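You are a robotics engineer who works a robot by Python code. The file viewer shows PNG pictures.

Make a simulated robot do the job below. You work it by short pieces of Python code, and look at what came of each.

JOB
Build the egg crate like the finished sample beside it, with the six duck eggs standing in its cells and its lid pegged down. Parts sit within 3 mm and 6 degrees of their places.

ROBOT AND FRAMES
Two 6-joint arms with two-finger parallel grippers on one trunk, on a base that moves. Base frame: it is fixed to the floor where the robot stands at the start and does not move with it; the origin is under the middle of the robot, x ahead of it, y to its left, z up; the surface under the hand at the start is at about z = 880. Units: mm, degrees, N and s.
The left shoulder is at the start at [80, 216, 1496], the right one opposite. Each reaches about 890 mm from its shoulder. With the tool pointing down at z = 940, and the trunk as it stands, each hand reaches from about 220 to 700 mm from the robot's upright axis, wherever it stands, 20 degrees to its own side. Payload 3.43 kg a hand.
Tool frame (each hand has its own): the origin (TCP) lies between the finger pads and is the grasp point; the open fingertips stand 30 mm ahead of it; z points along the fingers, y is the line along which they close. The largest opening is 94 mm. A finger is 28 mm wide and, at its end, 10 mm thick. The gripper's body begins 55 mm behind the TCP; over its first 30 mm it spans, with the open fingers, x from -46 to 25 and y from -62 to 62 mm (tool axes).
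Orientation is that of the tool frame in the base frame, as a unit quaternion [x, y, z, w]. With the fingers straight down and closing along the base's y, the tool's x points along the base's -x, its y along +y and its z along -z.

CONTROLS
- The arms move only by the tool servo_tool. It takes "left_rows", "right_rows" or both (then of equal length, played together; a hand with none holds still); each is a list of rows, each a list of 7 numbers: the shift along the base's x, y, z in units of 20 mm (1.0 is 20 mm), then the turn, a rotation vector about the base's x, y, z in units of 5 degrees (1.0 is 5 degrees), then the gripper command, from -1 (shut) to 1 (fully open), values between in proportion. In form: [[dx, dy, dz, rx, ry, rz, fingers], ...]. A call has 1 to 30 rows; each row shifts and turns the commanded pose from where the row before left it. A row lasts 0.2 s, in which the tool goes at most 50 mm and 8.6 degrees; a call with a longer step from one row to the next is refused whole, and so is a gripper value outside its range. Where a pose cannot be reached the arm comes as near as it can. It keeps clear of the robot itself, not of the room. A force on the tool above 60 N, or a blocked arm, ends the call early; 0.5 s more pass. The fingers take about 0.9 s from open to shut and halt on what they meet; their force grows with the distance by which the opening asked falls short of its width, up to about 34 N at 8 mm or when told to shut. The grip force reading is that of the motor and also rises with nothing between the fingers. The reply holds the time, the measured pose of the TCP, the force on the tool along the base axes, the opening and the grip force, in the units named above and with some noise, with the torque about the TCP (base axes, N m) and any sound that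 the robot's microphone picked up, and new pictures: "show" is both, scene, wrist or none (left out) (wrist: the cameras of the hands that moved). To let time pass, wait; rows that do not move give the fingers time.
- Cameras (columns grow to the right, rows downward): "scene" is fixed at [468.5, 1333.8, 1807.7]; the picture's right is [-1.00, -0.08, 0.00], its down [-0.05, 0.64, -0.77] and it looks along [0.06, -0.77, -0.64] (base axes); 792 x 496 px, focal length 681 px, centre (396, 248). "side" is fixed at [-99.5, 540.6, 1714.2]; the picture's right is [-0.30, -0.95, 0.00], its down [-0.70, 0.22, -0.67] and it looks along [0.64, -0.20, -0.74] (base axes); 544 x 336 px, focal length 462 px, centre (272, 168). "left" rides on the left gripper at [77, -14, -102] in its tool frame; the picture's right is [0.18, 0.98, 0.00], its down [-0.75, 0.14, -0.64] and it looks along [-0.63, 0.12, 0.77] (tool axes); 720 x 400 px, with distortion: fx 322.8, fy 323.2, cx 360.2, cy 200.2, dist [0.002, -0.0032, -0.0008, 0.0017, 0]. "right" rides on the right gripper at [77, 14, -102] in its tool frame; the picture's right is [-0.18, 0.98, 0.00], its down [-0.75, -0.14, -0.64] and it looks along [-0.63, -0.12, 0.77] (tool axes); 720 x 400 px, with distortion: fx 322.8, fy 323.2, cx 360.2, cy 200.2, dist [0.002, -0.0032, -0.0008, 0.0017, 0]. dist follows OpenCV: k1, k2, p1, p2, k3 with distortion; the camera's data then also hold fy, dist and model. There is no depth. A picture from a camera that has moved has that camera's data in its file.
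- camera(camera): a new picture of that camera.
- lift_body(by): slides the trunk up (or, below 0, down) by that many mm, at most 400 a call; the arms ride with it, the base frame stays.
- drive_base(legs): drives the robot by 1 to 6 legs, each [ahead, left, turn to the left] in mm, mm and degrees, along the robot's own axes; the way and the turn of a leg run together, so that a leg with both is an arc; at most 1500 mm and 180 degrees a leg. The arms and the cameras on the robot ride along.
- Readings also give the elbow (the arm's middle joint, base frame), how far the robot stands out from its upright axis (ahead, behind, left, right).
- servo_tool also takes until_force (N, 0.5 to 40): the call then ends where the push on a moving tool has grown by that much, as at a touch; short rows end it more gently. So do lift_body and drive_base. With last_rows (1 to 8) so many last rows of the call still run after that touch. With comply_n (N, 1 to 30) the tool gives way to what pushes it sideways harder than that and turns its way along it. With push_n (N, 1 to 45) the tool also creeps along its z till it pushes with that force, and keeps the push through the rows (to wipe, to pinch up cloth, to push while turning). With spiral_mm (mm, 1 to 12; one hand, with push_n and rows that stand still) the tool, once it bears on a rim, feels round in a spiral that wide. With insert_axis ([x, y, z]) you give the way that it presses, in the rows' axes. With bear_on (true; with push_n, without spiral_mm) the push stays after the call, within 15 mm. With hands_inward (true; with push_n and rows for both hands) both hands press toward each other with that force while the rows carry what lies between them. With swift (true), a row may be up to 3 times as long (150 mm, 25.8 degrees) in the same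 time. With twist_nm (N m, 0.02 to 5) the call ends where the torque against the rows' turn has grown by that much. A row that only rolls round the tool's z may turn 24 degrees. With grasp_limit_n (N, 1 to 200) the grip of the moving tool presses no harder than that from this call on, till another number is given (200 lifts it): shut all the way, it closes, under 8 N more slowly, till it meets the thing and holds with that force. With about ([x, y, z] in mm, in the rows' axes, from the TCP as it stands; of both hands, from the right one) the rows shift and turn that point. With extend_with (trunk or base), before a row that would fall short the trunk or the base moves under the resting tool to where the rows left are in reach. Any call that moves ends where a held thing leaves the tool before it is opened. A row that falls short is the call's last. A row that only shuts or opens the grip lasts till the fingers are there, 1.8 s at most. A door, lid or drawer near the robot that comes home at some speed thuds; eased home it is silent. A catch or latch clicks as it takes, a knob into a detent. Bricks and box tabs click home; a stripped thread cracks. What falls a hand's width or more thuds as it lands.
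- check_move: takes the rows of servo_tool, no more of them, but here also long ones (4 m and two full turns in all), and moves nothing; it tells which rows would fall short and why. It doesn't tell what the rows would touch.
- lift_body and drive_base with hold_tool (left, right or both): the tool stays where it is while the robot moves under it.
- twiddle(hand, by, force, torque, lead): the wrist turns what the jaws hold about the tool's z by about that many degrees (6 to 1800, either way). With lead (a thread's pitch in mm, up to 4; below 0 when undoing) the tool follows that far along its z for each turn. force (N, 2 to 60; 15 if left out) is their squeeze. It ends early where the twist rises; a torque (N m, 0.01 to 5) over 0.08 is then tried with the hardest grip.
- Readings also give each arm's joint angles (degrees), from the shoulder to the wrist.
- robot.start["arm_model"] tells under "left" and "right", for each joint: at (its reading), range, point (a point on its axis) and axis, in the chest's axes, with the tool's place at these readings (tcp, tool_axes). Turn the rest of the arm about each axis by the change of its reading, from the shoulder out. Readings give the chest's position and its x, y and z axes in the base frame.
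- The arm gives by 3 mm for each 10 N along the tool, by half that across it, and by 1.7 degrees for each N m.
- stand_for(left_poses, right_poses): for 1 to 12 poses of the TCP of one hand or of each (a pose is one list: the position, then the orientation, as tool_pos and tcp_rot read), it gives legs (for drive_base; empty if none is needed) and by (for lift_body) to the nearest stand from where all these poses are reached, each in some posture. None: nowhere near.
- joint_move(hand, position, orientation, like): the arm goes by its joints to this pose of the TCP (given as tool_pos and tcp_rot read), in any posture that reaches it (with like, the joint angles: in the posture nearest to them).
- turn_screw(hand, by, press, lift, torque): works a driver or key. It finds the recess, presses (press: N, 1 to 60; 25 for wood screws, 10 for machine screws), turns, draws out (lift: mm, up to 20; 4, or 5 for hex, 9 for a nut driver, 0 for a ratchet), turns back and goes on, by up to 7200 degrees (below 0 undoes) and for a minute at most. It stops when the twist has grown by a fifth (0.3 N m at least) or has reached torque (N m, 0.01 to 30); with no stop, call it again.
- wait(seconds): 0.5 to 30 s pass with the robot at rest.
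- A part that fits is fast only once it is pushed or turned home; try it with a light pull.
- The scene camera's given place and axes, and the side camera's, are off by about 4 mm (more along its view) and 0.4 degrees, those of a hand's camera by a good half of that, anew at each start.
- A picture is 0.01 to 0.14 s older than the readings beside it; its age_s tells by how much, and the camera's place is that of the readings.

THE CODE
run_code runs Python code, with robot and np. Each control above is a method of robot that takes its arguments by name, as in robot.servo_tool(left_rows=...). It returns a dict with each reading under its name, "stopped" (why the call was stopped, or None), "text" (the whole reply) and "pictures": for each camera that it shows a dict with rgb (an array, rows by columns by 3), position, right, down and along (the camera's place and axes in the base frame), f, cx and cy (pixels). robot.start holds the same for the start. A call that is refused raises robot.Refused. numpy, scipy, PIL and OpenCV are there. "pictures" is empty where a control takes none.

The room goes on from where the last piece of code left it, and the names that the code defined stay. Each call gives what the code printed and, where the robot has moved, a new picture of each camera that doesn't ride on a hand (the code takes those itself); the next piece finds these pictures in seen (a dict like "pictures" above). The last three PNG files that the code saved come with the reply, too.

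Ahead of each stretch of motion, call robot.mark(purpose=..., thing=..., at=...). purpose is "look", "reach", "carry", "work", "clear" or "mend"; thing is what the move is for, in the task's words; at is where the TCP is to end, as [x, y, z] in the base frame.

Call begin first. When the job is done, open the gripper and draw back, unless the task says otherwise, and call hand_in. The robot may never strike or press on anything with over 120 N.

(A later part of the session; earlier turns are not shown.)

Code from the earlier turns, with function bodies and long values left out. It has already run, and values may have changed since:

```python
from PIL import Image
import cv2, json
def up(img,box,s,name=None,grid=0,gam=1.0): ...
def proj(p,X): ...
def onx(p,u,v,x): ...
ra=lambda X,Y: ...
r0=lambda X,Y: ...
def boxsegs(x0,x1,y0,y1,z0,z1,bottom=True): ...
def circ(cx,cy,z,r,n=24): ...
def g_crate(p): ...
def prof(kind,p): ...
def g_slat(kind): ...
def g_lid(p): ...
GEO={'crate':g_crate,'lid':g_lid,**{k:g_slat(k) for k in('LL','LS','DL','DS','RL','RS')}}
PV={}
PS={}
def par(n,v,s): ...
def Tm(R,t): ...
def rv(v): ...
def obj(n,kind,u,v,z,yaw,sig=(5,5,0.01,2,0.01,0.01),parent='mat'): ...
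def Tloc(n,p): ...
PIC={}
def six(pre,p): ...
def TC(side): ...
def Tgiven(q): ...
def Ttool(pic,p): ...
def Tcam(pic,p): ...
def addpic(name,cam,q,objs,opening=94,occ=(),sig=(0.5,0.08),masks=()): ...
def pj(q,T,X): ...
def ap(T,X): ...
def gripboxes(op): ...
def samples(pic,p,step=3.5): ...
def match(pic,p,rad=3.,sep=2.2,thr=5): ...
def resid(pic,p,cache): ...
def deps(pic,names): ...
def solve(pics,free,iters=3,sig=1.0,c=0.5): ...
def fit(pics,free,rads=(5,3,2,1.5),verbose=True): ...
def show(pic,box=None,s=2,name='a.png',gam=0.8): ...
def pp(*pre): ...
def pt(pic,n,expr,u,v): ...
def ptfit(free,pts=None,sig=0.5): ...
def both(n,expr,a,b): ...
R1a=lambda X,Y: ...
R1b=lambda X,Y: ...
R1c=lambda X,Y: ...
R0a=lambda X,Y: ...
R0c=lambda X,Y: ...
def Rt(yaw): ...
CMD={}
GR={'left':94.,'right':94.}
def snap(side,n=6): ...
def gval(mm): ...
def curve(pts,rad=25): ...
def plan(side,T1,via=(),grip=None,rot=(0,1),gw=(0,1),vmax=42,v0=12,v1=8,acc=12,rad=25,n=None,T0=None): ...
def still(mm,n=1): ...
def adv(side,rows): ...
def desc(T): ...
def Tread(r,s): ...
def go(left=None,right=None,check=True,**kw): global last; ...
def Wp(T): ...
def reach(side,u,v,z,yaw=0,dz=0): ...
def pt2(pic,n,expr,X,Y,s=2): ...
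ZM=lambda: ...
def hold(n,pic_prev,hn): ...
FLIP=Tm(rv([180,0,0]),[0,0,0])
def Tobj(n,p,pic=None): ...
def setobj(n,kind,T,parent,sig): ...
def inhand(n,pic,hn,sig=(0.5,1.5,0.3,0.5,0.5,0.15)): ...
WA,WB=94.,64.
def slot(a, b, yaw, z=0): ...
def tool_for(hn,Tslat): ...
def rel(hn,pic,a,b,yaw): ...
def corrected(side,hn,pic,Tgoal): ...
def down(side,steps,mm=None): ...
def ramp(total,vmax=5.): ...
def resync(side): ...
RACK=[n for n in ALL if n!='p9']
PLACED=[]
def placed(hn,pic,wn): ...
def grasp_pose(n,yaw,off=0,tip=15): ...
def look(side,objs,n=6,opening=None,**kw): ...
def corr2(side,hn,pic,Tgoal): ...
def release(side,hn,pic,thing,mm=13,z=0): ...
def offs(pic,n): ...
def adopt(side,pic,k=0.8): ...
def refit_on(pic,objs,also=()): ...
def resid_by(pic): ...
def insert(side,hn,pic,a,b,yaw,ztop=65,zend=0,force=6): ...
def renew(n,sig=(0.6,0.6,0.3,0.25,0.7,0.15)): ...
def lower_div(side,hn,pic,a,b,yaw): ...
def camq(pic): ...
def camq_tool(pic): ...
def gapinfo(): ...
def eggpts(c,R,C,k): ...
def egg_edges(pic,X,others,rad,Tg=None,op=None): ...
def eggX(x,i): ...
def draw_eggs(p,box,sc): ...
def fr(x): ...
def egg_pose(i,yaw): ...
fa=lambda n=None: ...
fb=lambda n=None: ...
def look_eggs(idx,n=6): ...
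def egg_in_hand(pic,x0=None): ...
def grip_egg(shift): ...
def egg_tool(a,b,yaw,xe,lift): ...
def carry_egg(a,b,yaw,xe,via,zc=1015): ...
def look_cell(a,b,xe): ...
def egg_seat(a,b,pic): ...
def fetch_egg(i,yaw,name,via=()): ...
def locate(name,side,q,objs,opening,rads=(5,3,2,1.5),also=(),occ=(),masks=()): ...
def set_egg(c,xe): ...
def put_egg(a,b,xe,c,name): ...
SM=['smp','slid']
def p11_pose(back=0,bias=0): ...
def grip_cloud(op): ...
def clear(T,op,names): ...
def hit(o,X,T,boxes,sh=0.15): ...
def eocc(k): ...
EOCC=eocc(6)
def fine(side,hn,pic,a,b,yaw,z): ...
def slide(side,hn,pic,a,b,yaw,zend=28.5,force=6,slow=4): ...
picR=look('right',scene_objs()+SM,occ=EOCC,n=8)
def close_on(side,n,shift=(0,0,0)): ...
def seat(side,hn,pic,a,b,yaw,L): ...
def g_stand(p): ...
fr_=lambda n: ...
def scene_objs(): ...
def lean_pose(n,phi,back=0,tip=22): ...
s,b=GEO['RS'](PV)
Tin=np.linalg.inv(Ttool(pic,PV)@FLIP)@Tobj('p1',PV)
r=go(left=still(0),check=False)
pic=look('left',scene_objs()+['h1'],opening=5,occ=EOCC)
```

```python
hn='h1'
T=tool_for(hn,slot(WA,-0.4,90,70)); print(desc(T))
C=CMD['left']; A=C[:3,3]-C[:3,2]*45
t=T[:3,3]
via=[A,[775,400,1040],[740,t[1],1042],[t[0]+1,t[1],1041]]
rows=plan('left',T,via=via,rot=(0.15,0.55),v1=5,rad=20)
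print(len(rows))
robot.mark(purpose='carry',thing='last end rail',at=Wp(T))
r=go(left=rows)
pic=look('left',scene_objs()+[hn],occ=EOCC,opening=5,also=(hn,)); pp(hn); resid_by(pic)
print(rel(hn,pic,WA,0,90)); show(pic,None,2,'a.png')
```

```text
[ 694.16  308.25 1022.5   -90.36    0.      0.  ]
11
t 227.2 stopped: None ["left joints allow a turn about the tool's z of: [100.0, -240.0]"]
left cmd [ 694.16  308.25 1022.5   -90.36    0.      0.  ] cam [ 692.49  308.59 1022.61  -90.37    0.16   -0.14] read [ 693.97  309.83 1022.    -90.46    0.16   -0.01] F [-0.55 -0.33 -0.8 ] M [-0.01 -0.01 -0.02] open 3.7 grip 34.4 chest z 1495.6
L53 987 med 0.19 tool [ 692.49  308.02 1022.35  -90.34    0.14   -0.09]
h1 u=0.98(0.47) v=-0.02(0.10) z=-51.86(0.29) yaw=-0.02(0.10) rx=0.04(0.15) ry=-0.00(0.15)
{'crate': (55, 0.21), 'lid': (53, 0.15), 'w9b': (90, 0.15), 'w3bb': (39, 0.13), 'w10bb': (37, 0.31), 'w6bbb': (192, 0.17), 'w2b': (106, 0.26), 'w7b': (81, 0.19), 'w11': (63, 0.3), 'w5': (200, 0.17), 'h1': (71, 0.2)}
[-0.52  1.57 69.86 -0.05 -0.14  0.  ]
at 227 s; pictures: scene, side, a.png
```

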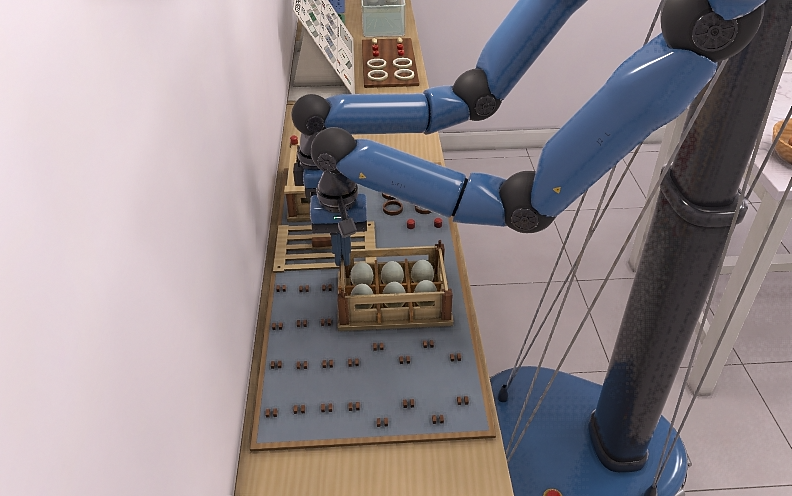

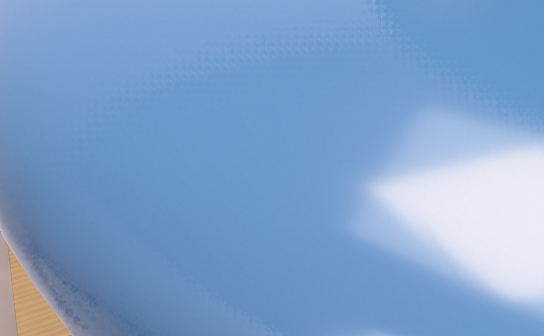

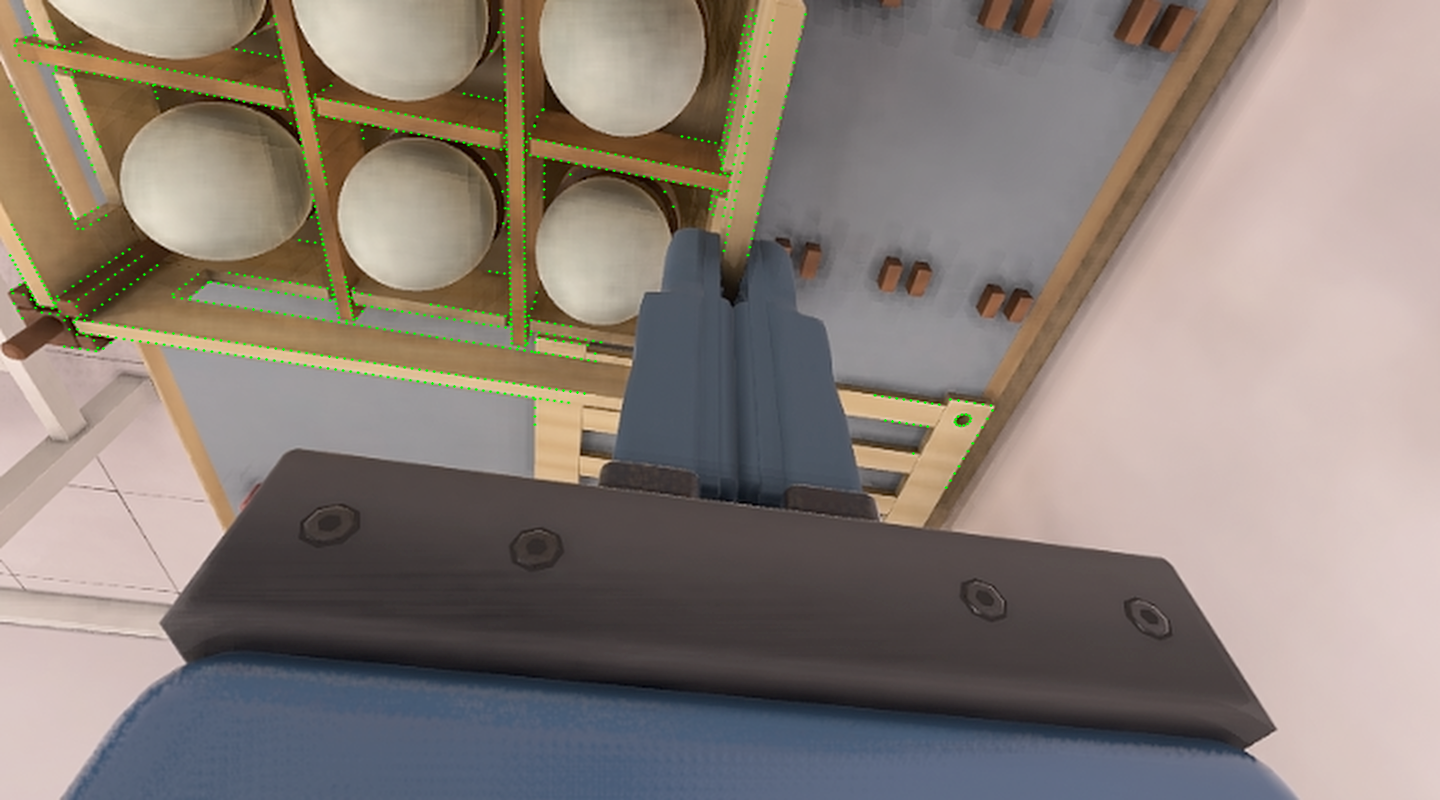

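```python
robot.mark(purpose='carry',thing='last end rail',at=Wp(tool_for(hn,slot(WA,0,90,28.5))))
pic=seat('left',hn,pic,WA,0,90,118)
show(pic,None,2,'a.png')
```

```text
t 228.0 stopped: None ["left joints allow a turn about the tool's z of: [100.0, -240.0]"]
left cmd [ 695.73  308.76 1019.84  -90.36    0.      0.  ] cam [ 694.98  307.93 1020.41  -90.46    0.01   -0.11] read [ 696.3   308.4  1018.5   -90.46    0.16   -0.01] F [-0.55  0.38 -0.2 ] M [ 0.01 -0.01  0.03] open 3.7 grip 34.4 chest z 1495.6
L54 934 med 0.17 tool [ 694.51  308.18 1020.48  -90.35    0.04   -0.06]
now [-0.43 -0.43 67.99 -0.02 -0.05 -0.01]
t 231.3 stopped: None ["left joints allow a turn about the tool's z of: [100.0, -240.0]"]
left cmd [695.73 308.76 979.45 -90.36   0.     0.  ] cam [694.85 308.88 981.02 -90.39  -0.02   0.04] read [695.93 309.36 980.4  -90.46   0.16  -0.01] F [-3.37  1.18  1.2 ] M [-0.09  0.03 -0.09] open 3.7 grip 33.6 chest z 1493.8
rows 15
L55 632 med 0.19 tool [694.7  308.71 980.24 -90.39  -0.02  -0.01]
in slot [ 0.04 -0.56 27.75  0.03  0.02 -0.05]
at 231 s; pictures: scene, side, a.png
```

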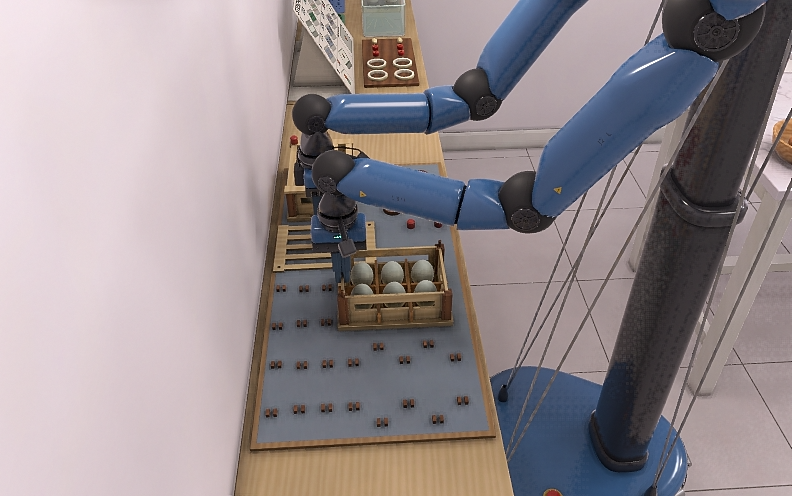

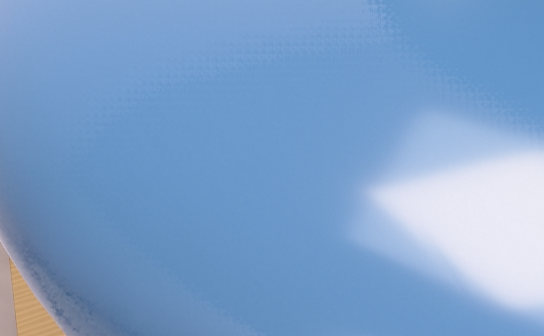

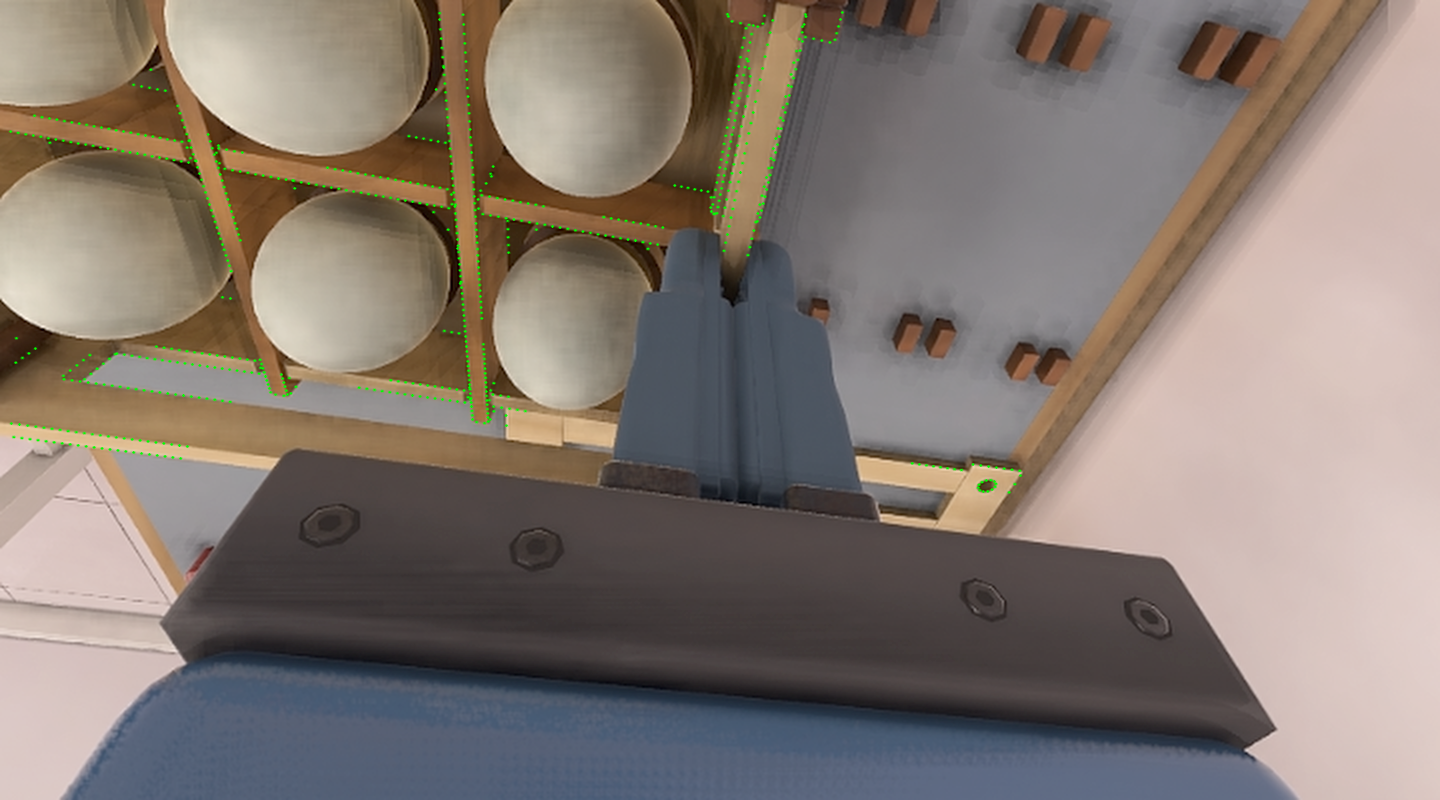

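```python
release('left',hn,pic,'last end rail',mm=12,z=28.5)
print(PLACED)
pic=look('left',scene_objs(),occ=EOCC,also=('w1',)); pp('w1')
print(np.linalg.inv(slot(WA,0,90))@Tobj('w1',PV))
qc=camq_tool(pic)
def cam_at(T,qc):
    q=dict(qc); q['position']=ap(T,np.array([qc['position']]))[0]
    for k in('right','down','along'): q[k]=T[:3,:3]@qc[k]
    return q
TP=Tm(rv([-20,0,0])@Rt(-90),[640,475,1075])
q=cam_at(TP,qc); print(q['position'])
print(proj(q,[[694.6,373.6,975],[506,246.8,975],[600,310,990],[694,246,975],[506,374,975]]))
up(PIC['L53']['q']['rgb'],(0,130,70,200),10,'a.png',10)
up(PIC['R42']['q']['rgb'],(5,35,115,125),8,'b.png',10)
None
```

```text
t 232.3 stopped: None ["left joints allow a turn about the tool's z of: [100.0, -240.0]"]
left cmd [695.73 308.76 979.45 -90.36   0.     0.  ] cam [696.77 307.77 980.69 -90.48   0.09  -0.01] read [698.38 308.1  978.8  -90.46   0.09   0.07] F [ 0.81 -0.01 -0.5 ] M [-0.02  0.02  0.04] open 11.3 grip 0.1 chest z 1494.6
['w9b', 'w4bb', 'w3bb', 'w10bb', 'w6bbb', 'w2b', 'w7b', 'w11', 'w5', 'w12', 'w1']
L56 711 med 0.19 tool [696.54 308.26 979.48 -90.4   -0.     0.06]
w1 u=94.35(0.19) v=-0.01(0.62) z=28.46(0.49) yaw=90.00(0.15) rx=0.07(0.30) ry=0.01(0.20)
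[[ 1.    0.    0.   -0.01]
 [-0.    1.   -0.   -0.35]
 [-0.    0.    1.   28.46]
 [ 0.    0.    0.    1.  ]]
[ 626.07  580.08 1145.49]
[[410.66 158.63]
 [211.09 200.57]
 [294.17 195.72]
 [376.72 223.98]
 [174.84 119.28]]
at 232 s; pictures: scene, side, a.png, b.png
```

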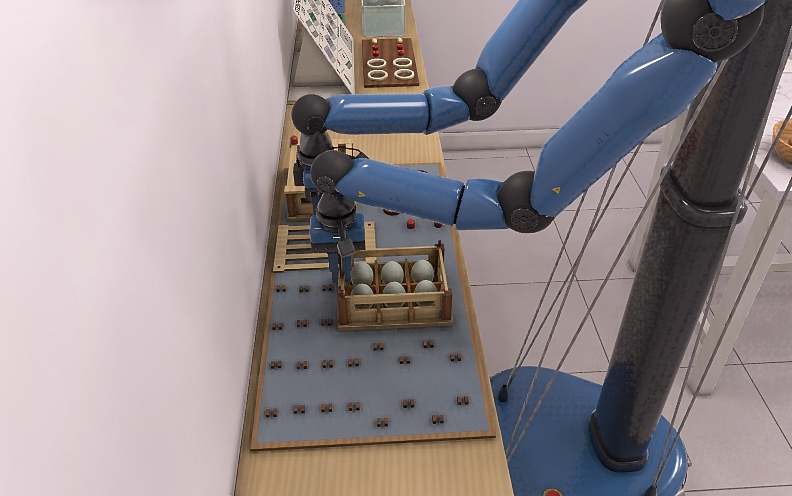

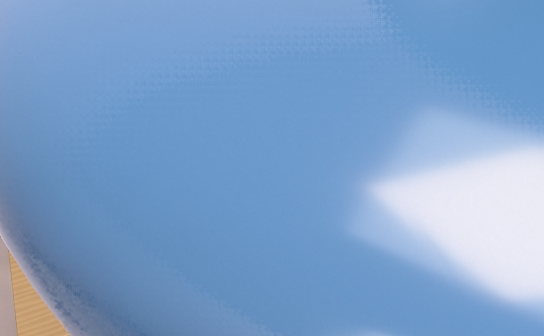

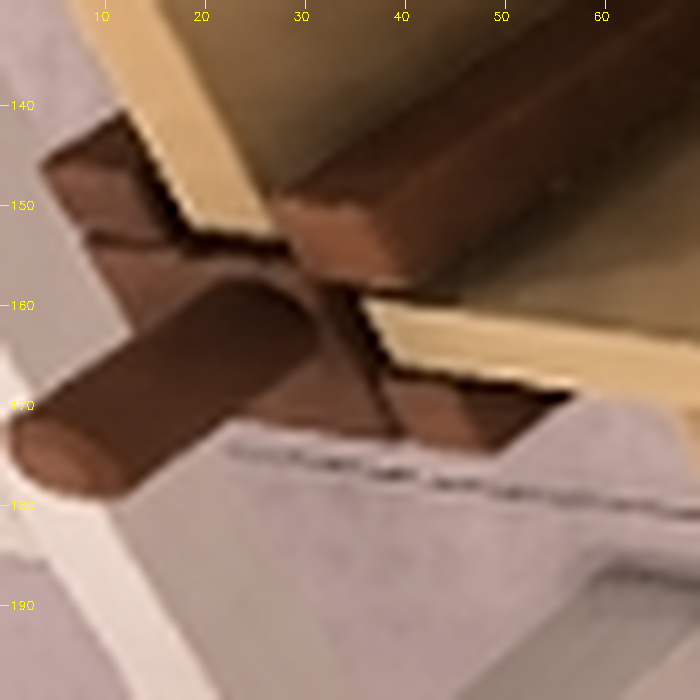

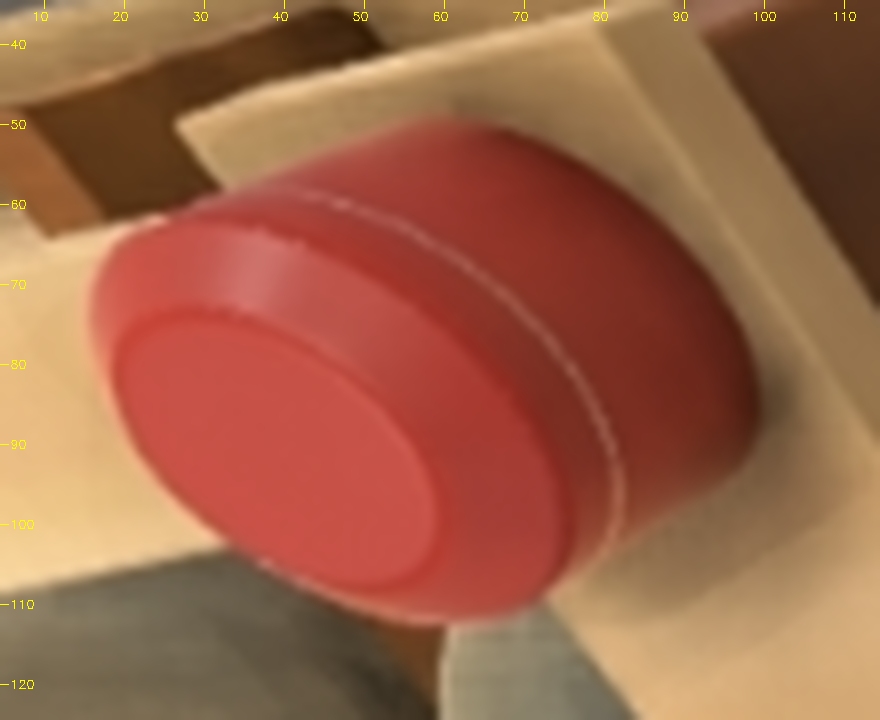

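```python
TP=Tm(rv([-20,0,0])@Rt(-90),[605,475,1075])
q=cam_at(TP,qc); print(proj(q,[[694.6,373.6,975],[506,246.8,975]]))
C=CMD['left'][:3,3]
rowsL=plan('left',TP,via=[[C[0]-0.5,C[1],1035]],rot=(0.3,1),rad=20)
picR=look('right',scene_objs()+SM,occ=EOCC)
print(desc(Ttool(picR,PV)),desc(Tobj('lid',PV)))
adopt('right',picR,0.8)
TG=Tm(Rt(PV['lid.yaw']),ap(Tobj('lid',PV),np.array([[0,0,PV['lt']+2.5+30]]))[0]); print(desc(TG))
rowsR=plan('right',TG,n=len(rowsL),v1=4)
print(len(rowsL),len(rowsR))
robot.mark(purpose='reach',thing='lid (the left hand draws back from the last rail)',at=Wp(TG))
r=go(left=rowsL,right=rowsR)
picR=look('right',scene_objs()+SM,occ=EOCC); resid_by(picR)
print(np.linalg.inv(Ttool(picR,PV)@FLIP)@Tobj('lid',PV))
pic=look('left',scene_objs(),occ=EOCC); resid_by(pic)
show(pic,None,2,'a.png'); show(picR,None,2,'b.png')
```

```text
[[450.36 165.16]
 [243.44 205.09]]
R43 1219 med 0.16 tool [736.63 139.83 994.78  -0.01   0.5   -0.03]
[736.63 139.83 994.78  -0.01   0.5   -0.03] [733.94 141.03 888.67 179.82 180.    -0.56]
[733.94 141.03 927.57  -0.18   0.     0.  ]
9 9
check: left hand would fall short: row 6, 7, 8 (row 6: joint 5 at its end (1 is at the shoulder); short by 10.0 mm and 1.0 degrees; no clear posture reaches the last pose from here; it does with the base -71.0 mm ahead and 71.0 to the left; it does with the tool turned by [12.0, -8.0, 4.0] degrees about the base axes; with extend_with the robot looks for a place from which the rows are in reach)
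t 234.0 stopped: None ['left hand out of reach, approached as far as the arm can: row 6 (row 6: joint 5 at its end (1 is at the shoulder); short by 15.0 mm and 2.0 degrees)', "left joints allow a turn about the tool's z of: [90.0, -250.0]", "right joints allow a turn about the tool's z of: [160.0, -180.0]"]
left cmd [ 605.  475. 1075.  -90.  -20.   -0.] cam [ 639.29  409.83 1060.02  -89.96  -11.23   -0.71] read [ 640.86  411.92 1057.4   -89.89  -11.18   -0.45] F [0.23 0.17 0.  ] M [-0.02  0.02 -0.03] open 11.3 grip 0.1 chest z 1494.6
right cmd [733.94 141.03 927.57  -0.18  -0.     0.  ] cam [736.14 140.47 940.92  -0.06   0.55  -0.04] read [736.56 140.05 941.4    0.02   0.47   0.08] F [-0.14  0.42  0.7 ] M [-0.   -0.02  0.  ] open 25.9 grip 0.0 chest z 1494.6
R44 1006 med 0.19 tool [735.46 140.01 941.42   0.04   0.47  -0.04]
{'crate': (62, 0.54), 'lid': (480, 0.14), 'smp': (178, 0.42), 'slid': (144, 0.2), 'se': (63, 0.16), 'sf': (51, 0.08), 'sg': (28, 0.24)}
[[ -1.    -0.    -0.     1.56]
 [  0.    -1.    -0.01  -0.58]
 [ -0.    -0.01   1.   -52.76]
 [  0.     0.     0.     1.  ]]
L57 961 med 0.19 tool [ 638.26  411.28 1059.55  -89.88  -11.3    -0.84]
{'crate': (258, 0.2), 'lid': (35, 0.33), 'w9b': (15, 0.23), 'w4bb': (144, 0.31), 'w3bb': (43, 0.09), 'w10bb': (2, 0.39), 'w6bbb': (33, 0.15), 'w2b': (21, 0.3), 'w7b': (63, 0.25), 'w11': (91, 0.12), 'w5': (58, 0.17), 'w12': (192, 0.17), 'w1': (6, 0.31)}
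at 234 s; pictures: scene, side, a.png, b.png
```

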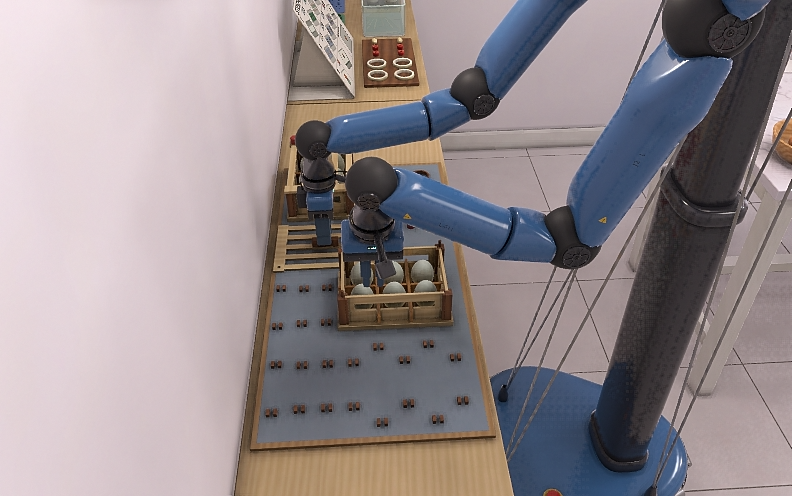

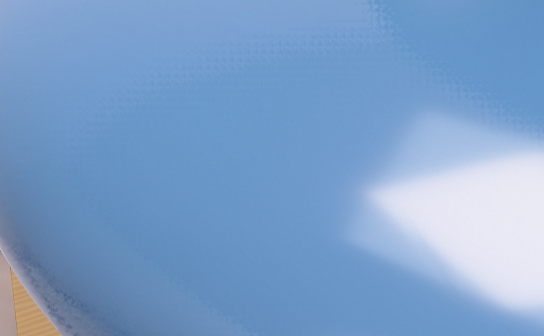

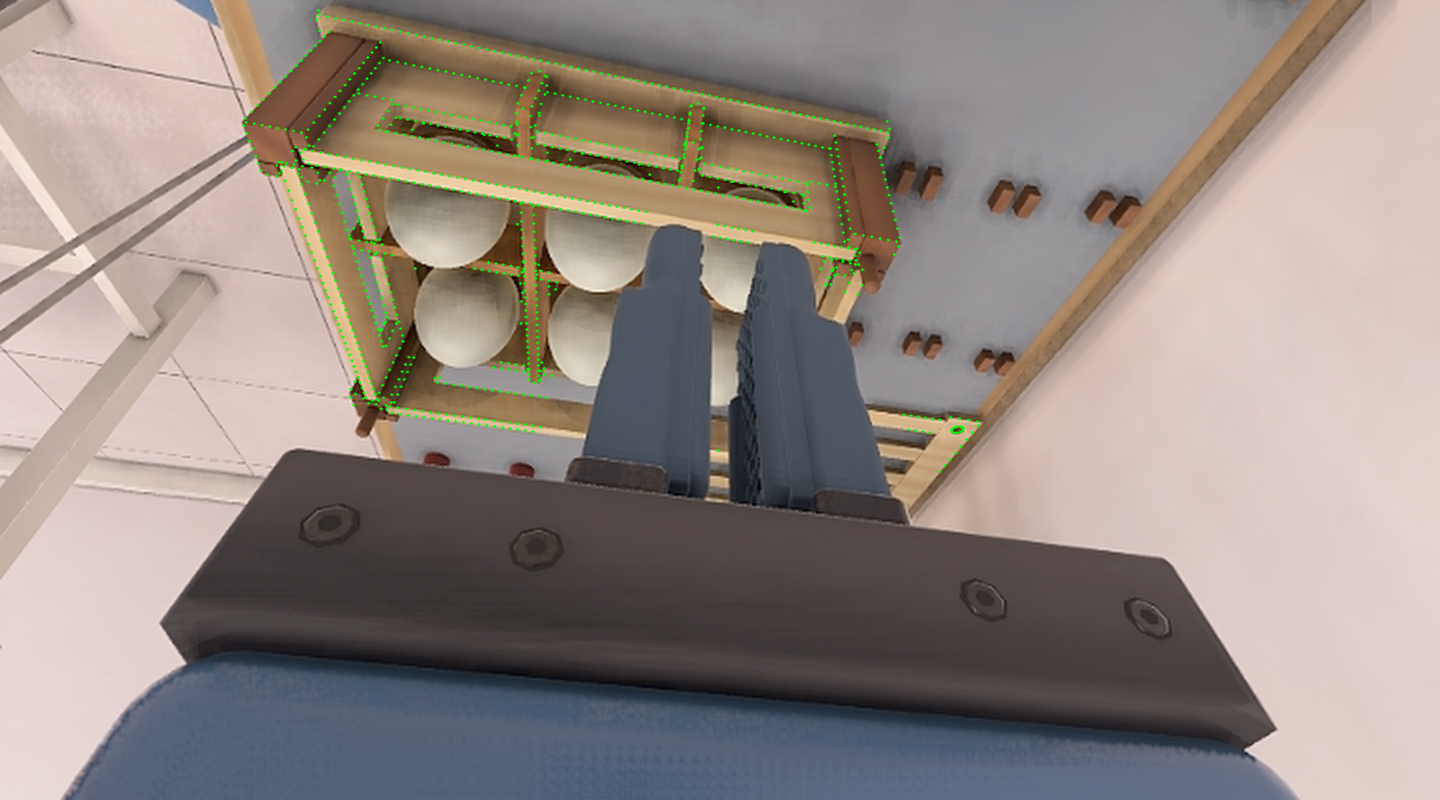

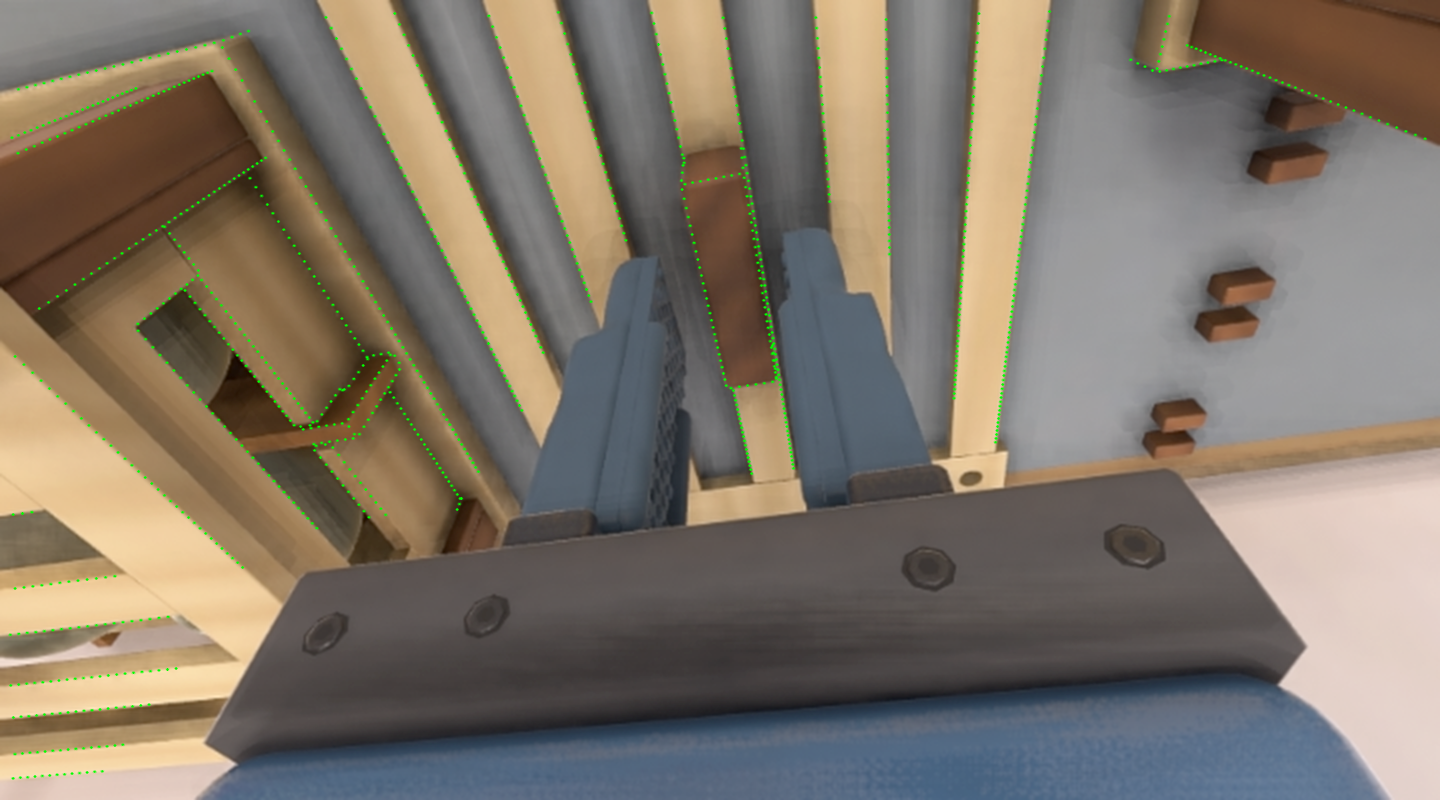

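```python
CMD['left']=Ttool(pic,PV).copy(); CMD['right']=Tm(CMD['right'][:3,:3],Ttool(picR,PV)[:3,3].copy())
print(desc(CMD['left']),desc(CMD['right']))
def park(u,v,z,yaw,tilt): return Tm(rv([0,0,yaw+90])@rv([-tilt,0,0])@Rt(-90),[u,v,z])
def feas(side,T,**kw):
    rows=plan(side,T,**kw); r=robot.check_move(**{side+'_rows':rows}); return r['text']
print(feas('left',park(600,480,1020,-90,20)))
for u,v,yaw,tilt in[(610,480,-90,15),(610,480,-90,22),(590,480,-70,20),(570,475,-60,22),(590,480,-70,25),(620,485,-75,22)]:
    best=None
    for z in range(1090,1000,-10):
        t=feas('left',park(u,v,z,yaw,tilt))
        if 'short' not in t: best=z;break
    if best:
        q=cam_at(park(u,v,best-8,yaw,tilt),qc); print(u,v,yaw,tilt,best,q['position'],proj(q,[[694.6,373.6,975],[506,246.8,975]]).ravel())
    else: print(u,v,yaw,tilt,None)
```

```text
[ 638.26  411.28 1059.55  -89.88  -11.3    -0.84] [735.46 140.01 941.42  -0.18  -0.     0.  ]
every row is in reach
610 480 -90 15 1040 [ 596.07  578.54 1111.38] [444.46 224.55 224.58 261.48]
610 480 -90 22 1040 [ 596.07  587.48 1098.78] [446.64 206.12 230.94 233.98]
590 480 -70 20 1070 [ 540.97  573.98 1132.49] [406.97 193.96 172.5  189.31]
570 475 -60 22 1090 [ 504.2   561.11 1148.78] [398.89 176.86 160.46 148.6 ]
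590 480 -70 25 1080 [ 539.    579.38 1133.07] [409.67 169.21 179.01 162.28]
620 485 -75 22 1070 [ 578.73  585.21 1128.78] [390.48 179.71 163.58 185.18]
at 234 s; pictures: scene, side
```

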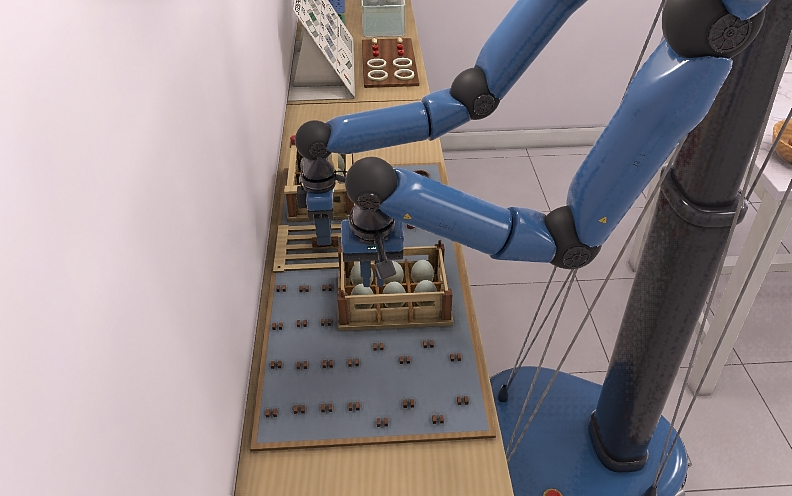

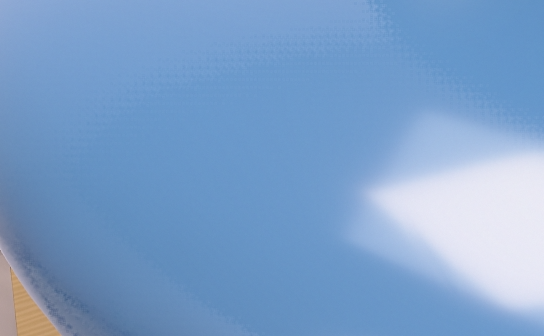

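```python
TP=park(565,478,1050,-74,22)
q=cam_at(TP,qc); print(q['position'],proj(q,[[694.6,373.6,975],[506,246.8,975]]).ravel())
t=feas('left',TP); print(t)
if 'short' not in t:
    rowsL=plan('left',TP); rowsR=plan('right',TG,n=len(rowsL),v1=3)
    robot.mark(purpose='reach',thing='lid (the left hand draws back from the last rail)',at=Wp(TG))
    r=go(left=rowsL,right=rowsR)
    picR=look('right',scene_objs()+SM,occ=EOCC); resid_by(picR)
    print(np.linalg.inv(Ttool(picR,PV)@FLIP)@Tobj('lid',PV))
    pic=look('left',scene_objs(),occ=EOCC); resid_by(pic)
    show(pic,None,2,'a.png'); show(picR,None,2,'b.png')
```

```text
[ 521.98  577.47 1116.78] [444.   204.93 214.23 205.52]
every row is in reach
t 235.4 stopped: None ["left joints allow a turn about the tool's z of: [90.0, -250.0]", "right joints allow a turn about the tool's z of: [160.0, -180.0]"]
left cmd [ 565.    478.   1050.    -74.    -21.15   -6.06] cam [ 567.37  478.23 1049.06  -74.17  -20.88   -5.58] read [ 569.56  478.69 1050.    -74.23  -21.04   -5.51] F [-0.97 -0.47 -0.5 ] M [ 0.01 -0.    0.01] open 11.3 grip 0.0 chest z 1494.6
right cmd [733.94 141.03 927.57  -0.18   0.     0.  ] cam [734.04 141.34 927.17  -0.08   0.45   0.09] read [733.06 142.46 927.4    0.02   0.47   0.08] F [-0.09  0.82 -0.8 ] M [0.   0.02 0.01] open 25.9 grip 0.1 chest z 1494.6
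R45 939 med 0.17 tool [733.28 141.6  928.45   0.01   0.45  -0.04]
{'crate': (67, 0.42), 'lid': (492, 0.12), 'smp': (165, 0.31), 'slid': (79, 0.23), 'se': (60, 0.16), 'sf': (49, 0.1), 'sg': (27, 0.13)}
[[ -1.    -0.    -0.    -0.63]
 [  0.    -1.    -0.01   0.89]
 [ -0.    -0.01   1.   -39.77]
 [  0.     0.     0.     1.  ]]
L58 422 med 0.18 tool [ 567.58  476.72 1049.79  -74.17  -20.89   -5.6 ]
{'crate': (219, 0.19), 'w4bb': (56, 0.16), 'w3bb': (5, 0.2), 'w6bbb': (11, 0.11), 'w2b': (5, 0.3), 'w7b': (20, 0.27), 'w11': (13, 0.21), 'w5': (13, 0.08), 'w12': (50, 0.1), 'st4': (30, 0.3)}
at 235 s; pictures: scene, side, a.png, b.png
```

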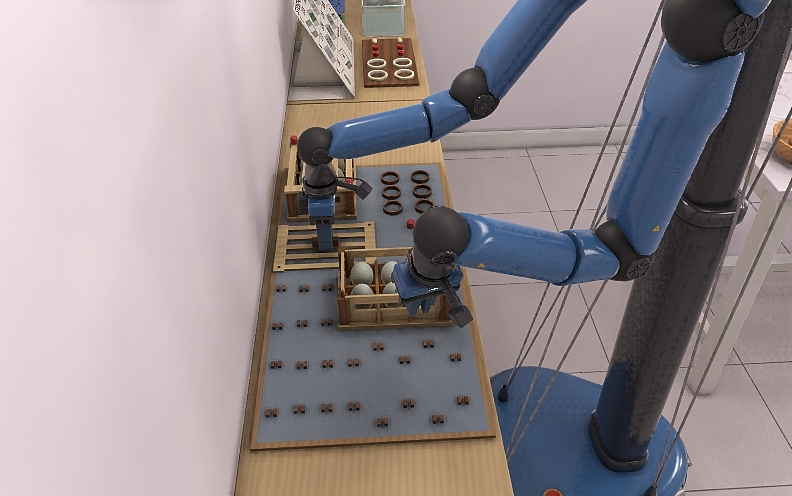

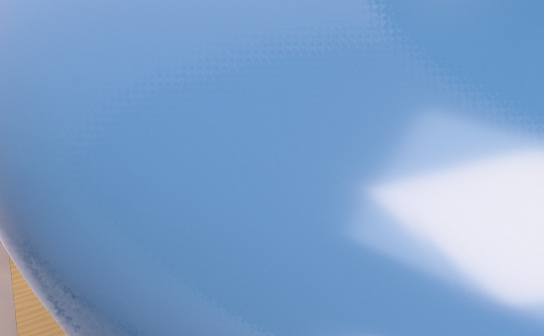

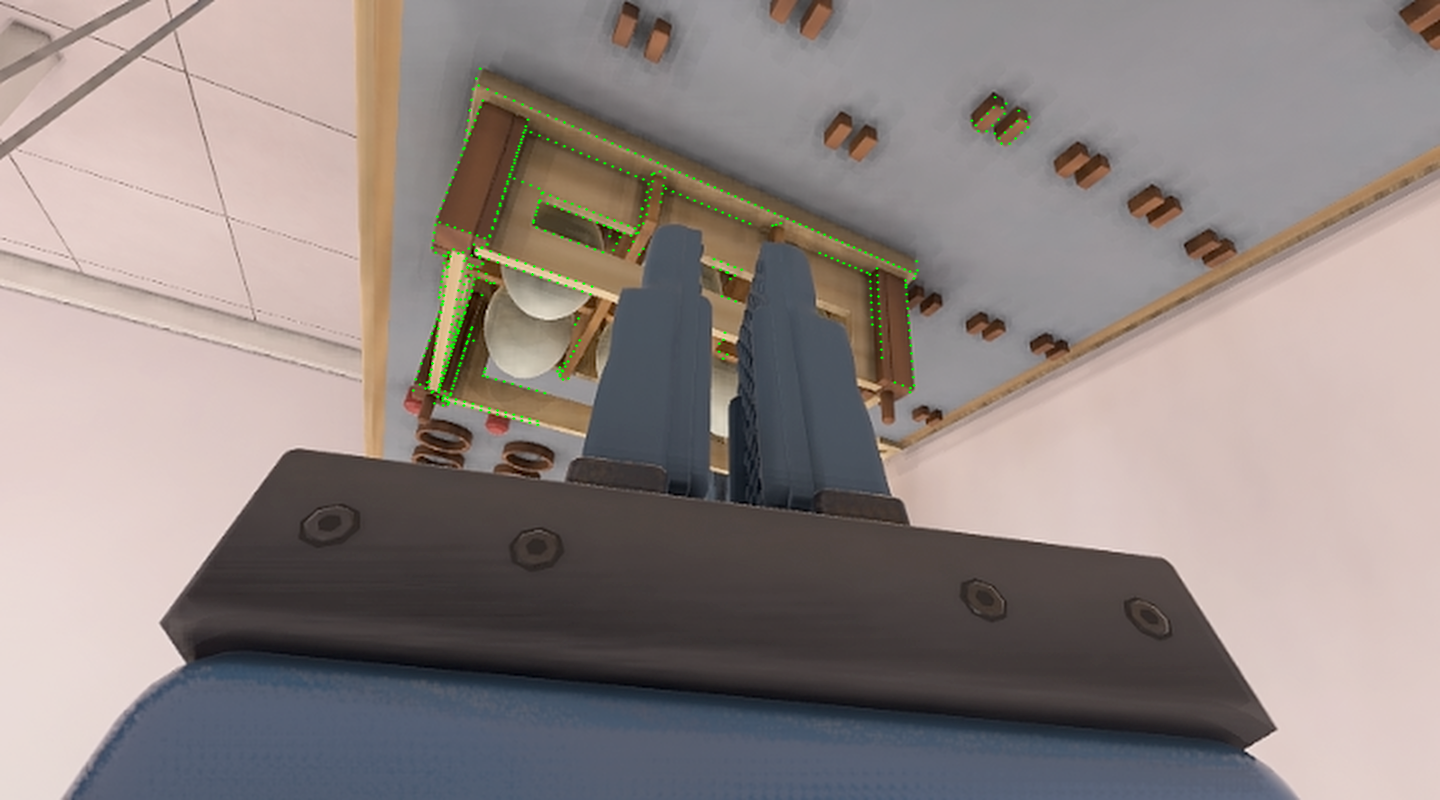

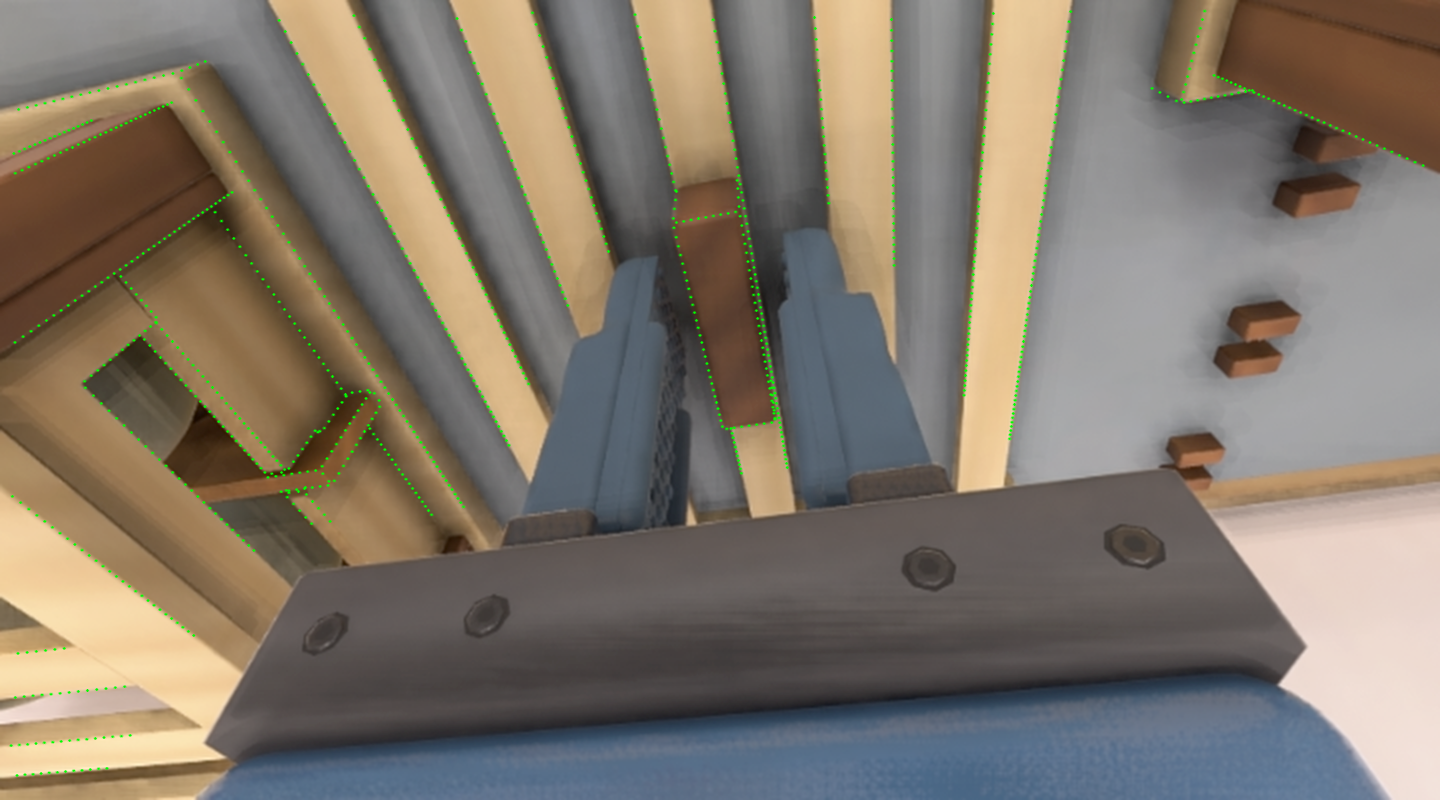

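```python
print(list(PIC['L57'].keys()))
Tc=Tobj('crate',PV)
def crop_at(pn,X,half=20,s=4):
    q=camq(pn); x,y=proj(q,X)[0]
    img=cv2.copyMakeBorder(q['rgb'],60,60,60,60,cv2.BORDER_CONSTANT)
    x0,y0=int(x)-half+60,int(y)-half+60
    im=cv2.resize(img[y0:y0+2*half,x0:x0+2*half].astype(np.uint8),None,fx=s,fy=s,interpolation=cv2.INTER_LANCZOS4)
    im=(255*(im/255.)**0.7).astype(np.uint8); cv2.putText(im,pn,(2,12),0,0.45,(0,255,255),1); return im
def mosaic(ims,nc,name):
    while len(ims)%nc: ims.append(np.zeros_like(ims[0]))
    Image.fromarray(np.vstack([np.hstack(ims[i:i+nc]) for i in range(0,len(ims),nc)])).save(name)
for sg,nm in((-1,'a.png'),(1,'b.png')):
    X=ap(Tc,np.array([[sg*94,sg*64,73.]])); ims=[]
    for pn in PIC:
        if pn[0] not in 'LR': continue
        try: q=camq(pn)
        except Exception: continue
        d=(X[0]-q['position'])@q['along']
        x,y=proj(q,X)[0]
        if d>0 and 8<x<712 and 8<y<235: ims.append(crop_at(pn,X))
    print(len(ims)); mosaic(ims,9,nm)
```

```text
['cam', 'q', 'T0', 'objs', 'opening', 'occ', 'obs', 'masks', 'im', 'TC', 'TCi']
10
11
at 235 s; pictures: a.png, b.png
```

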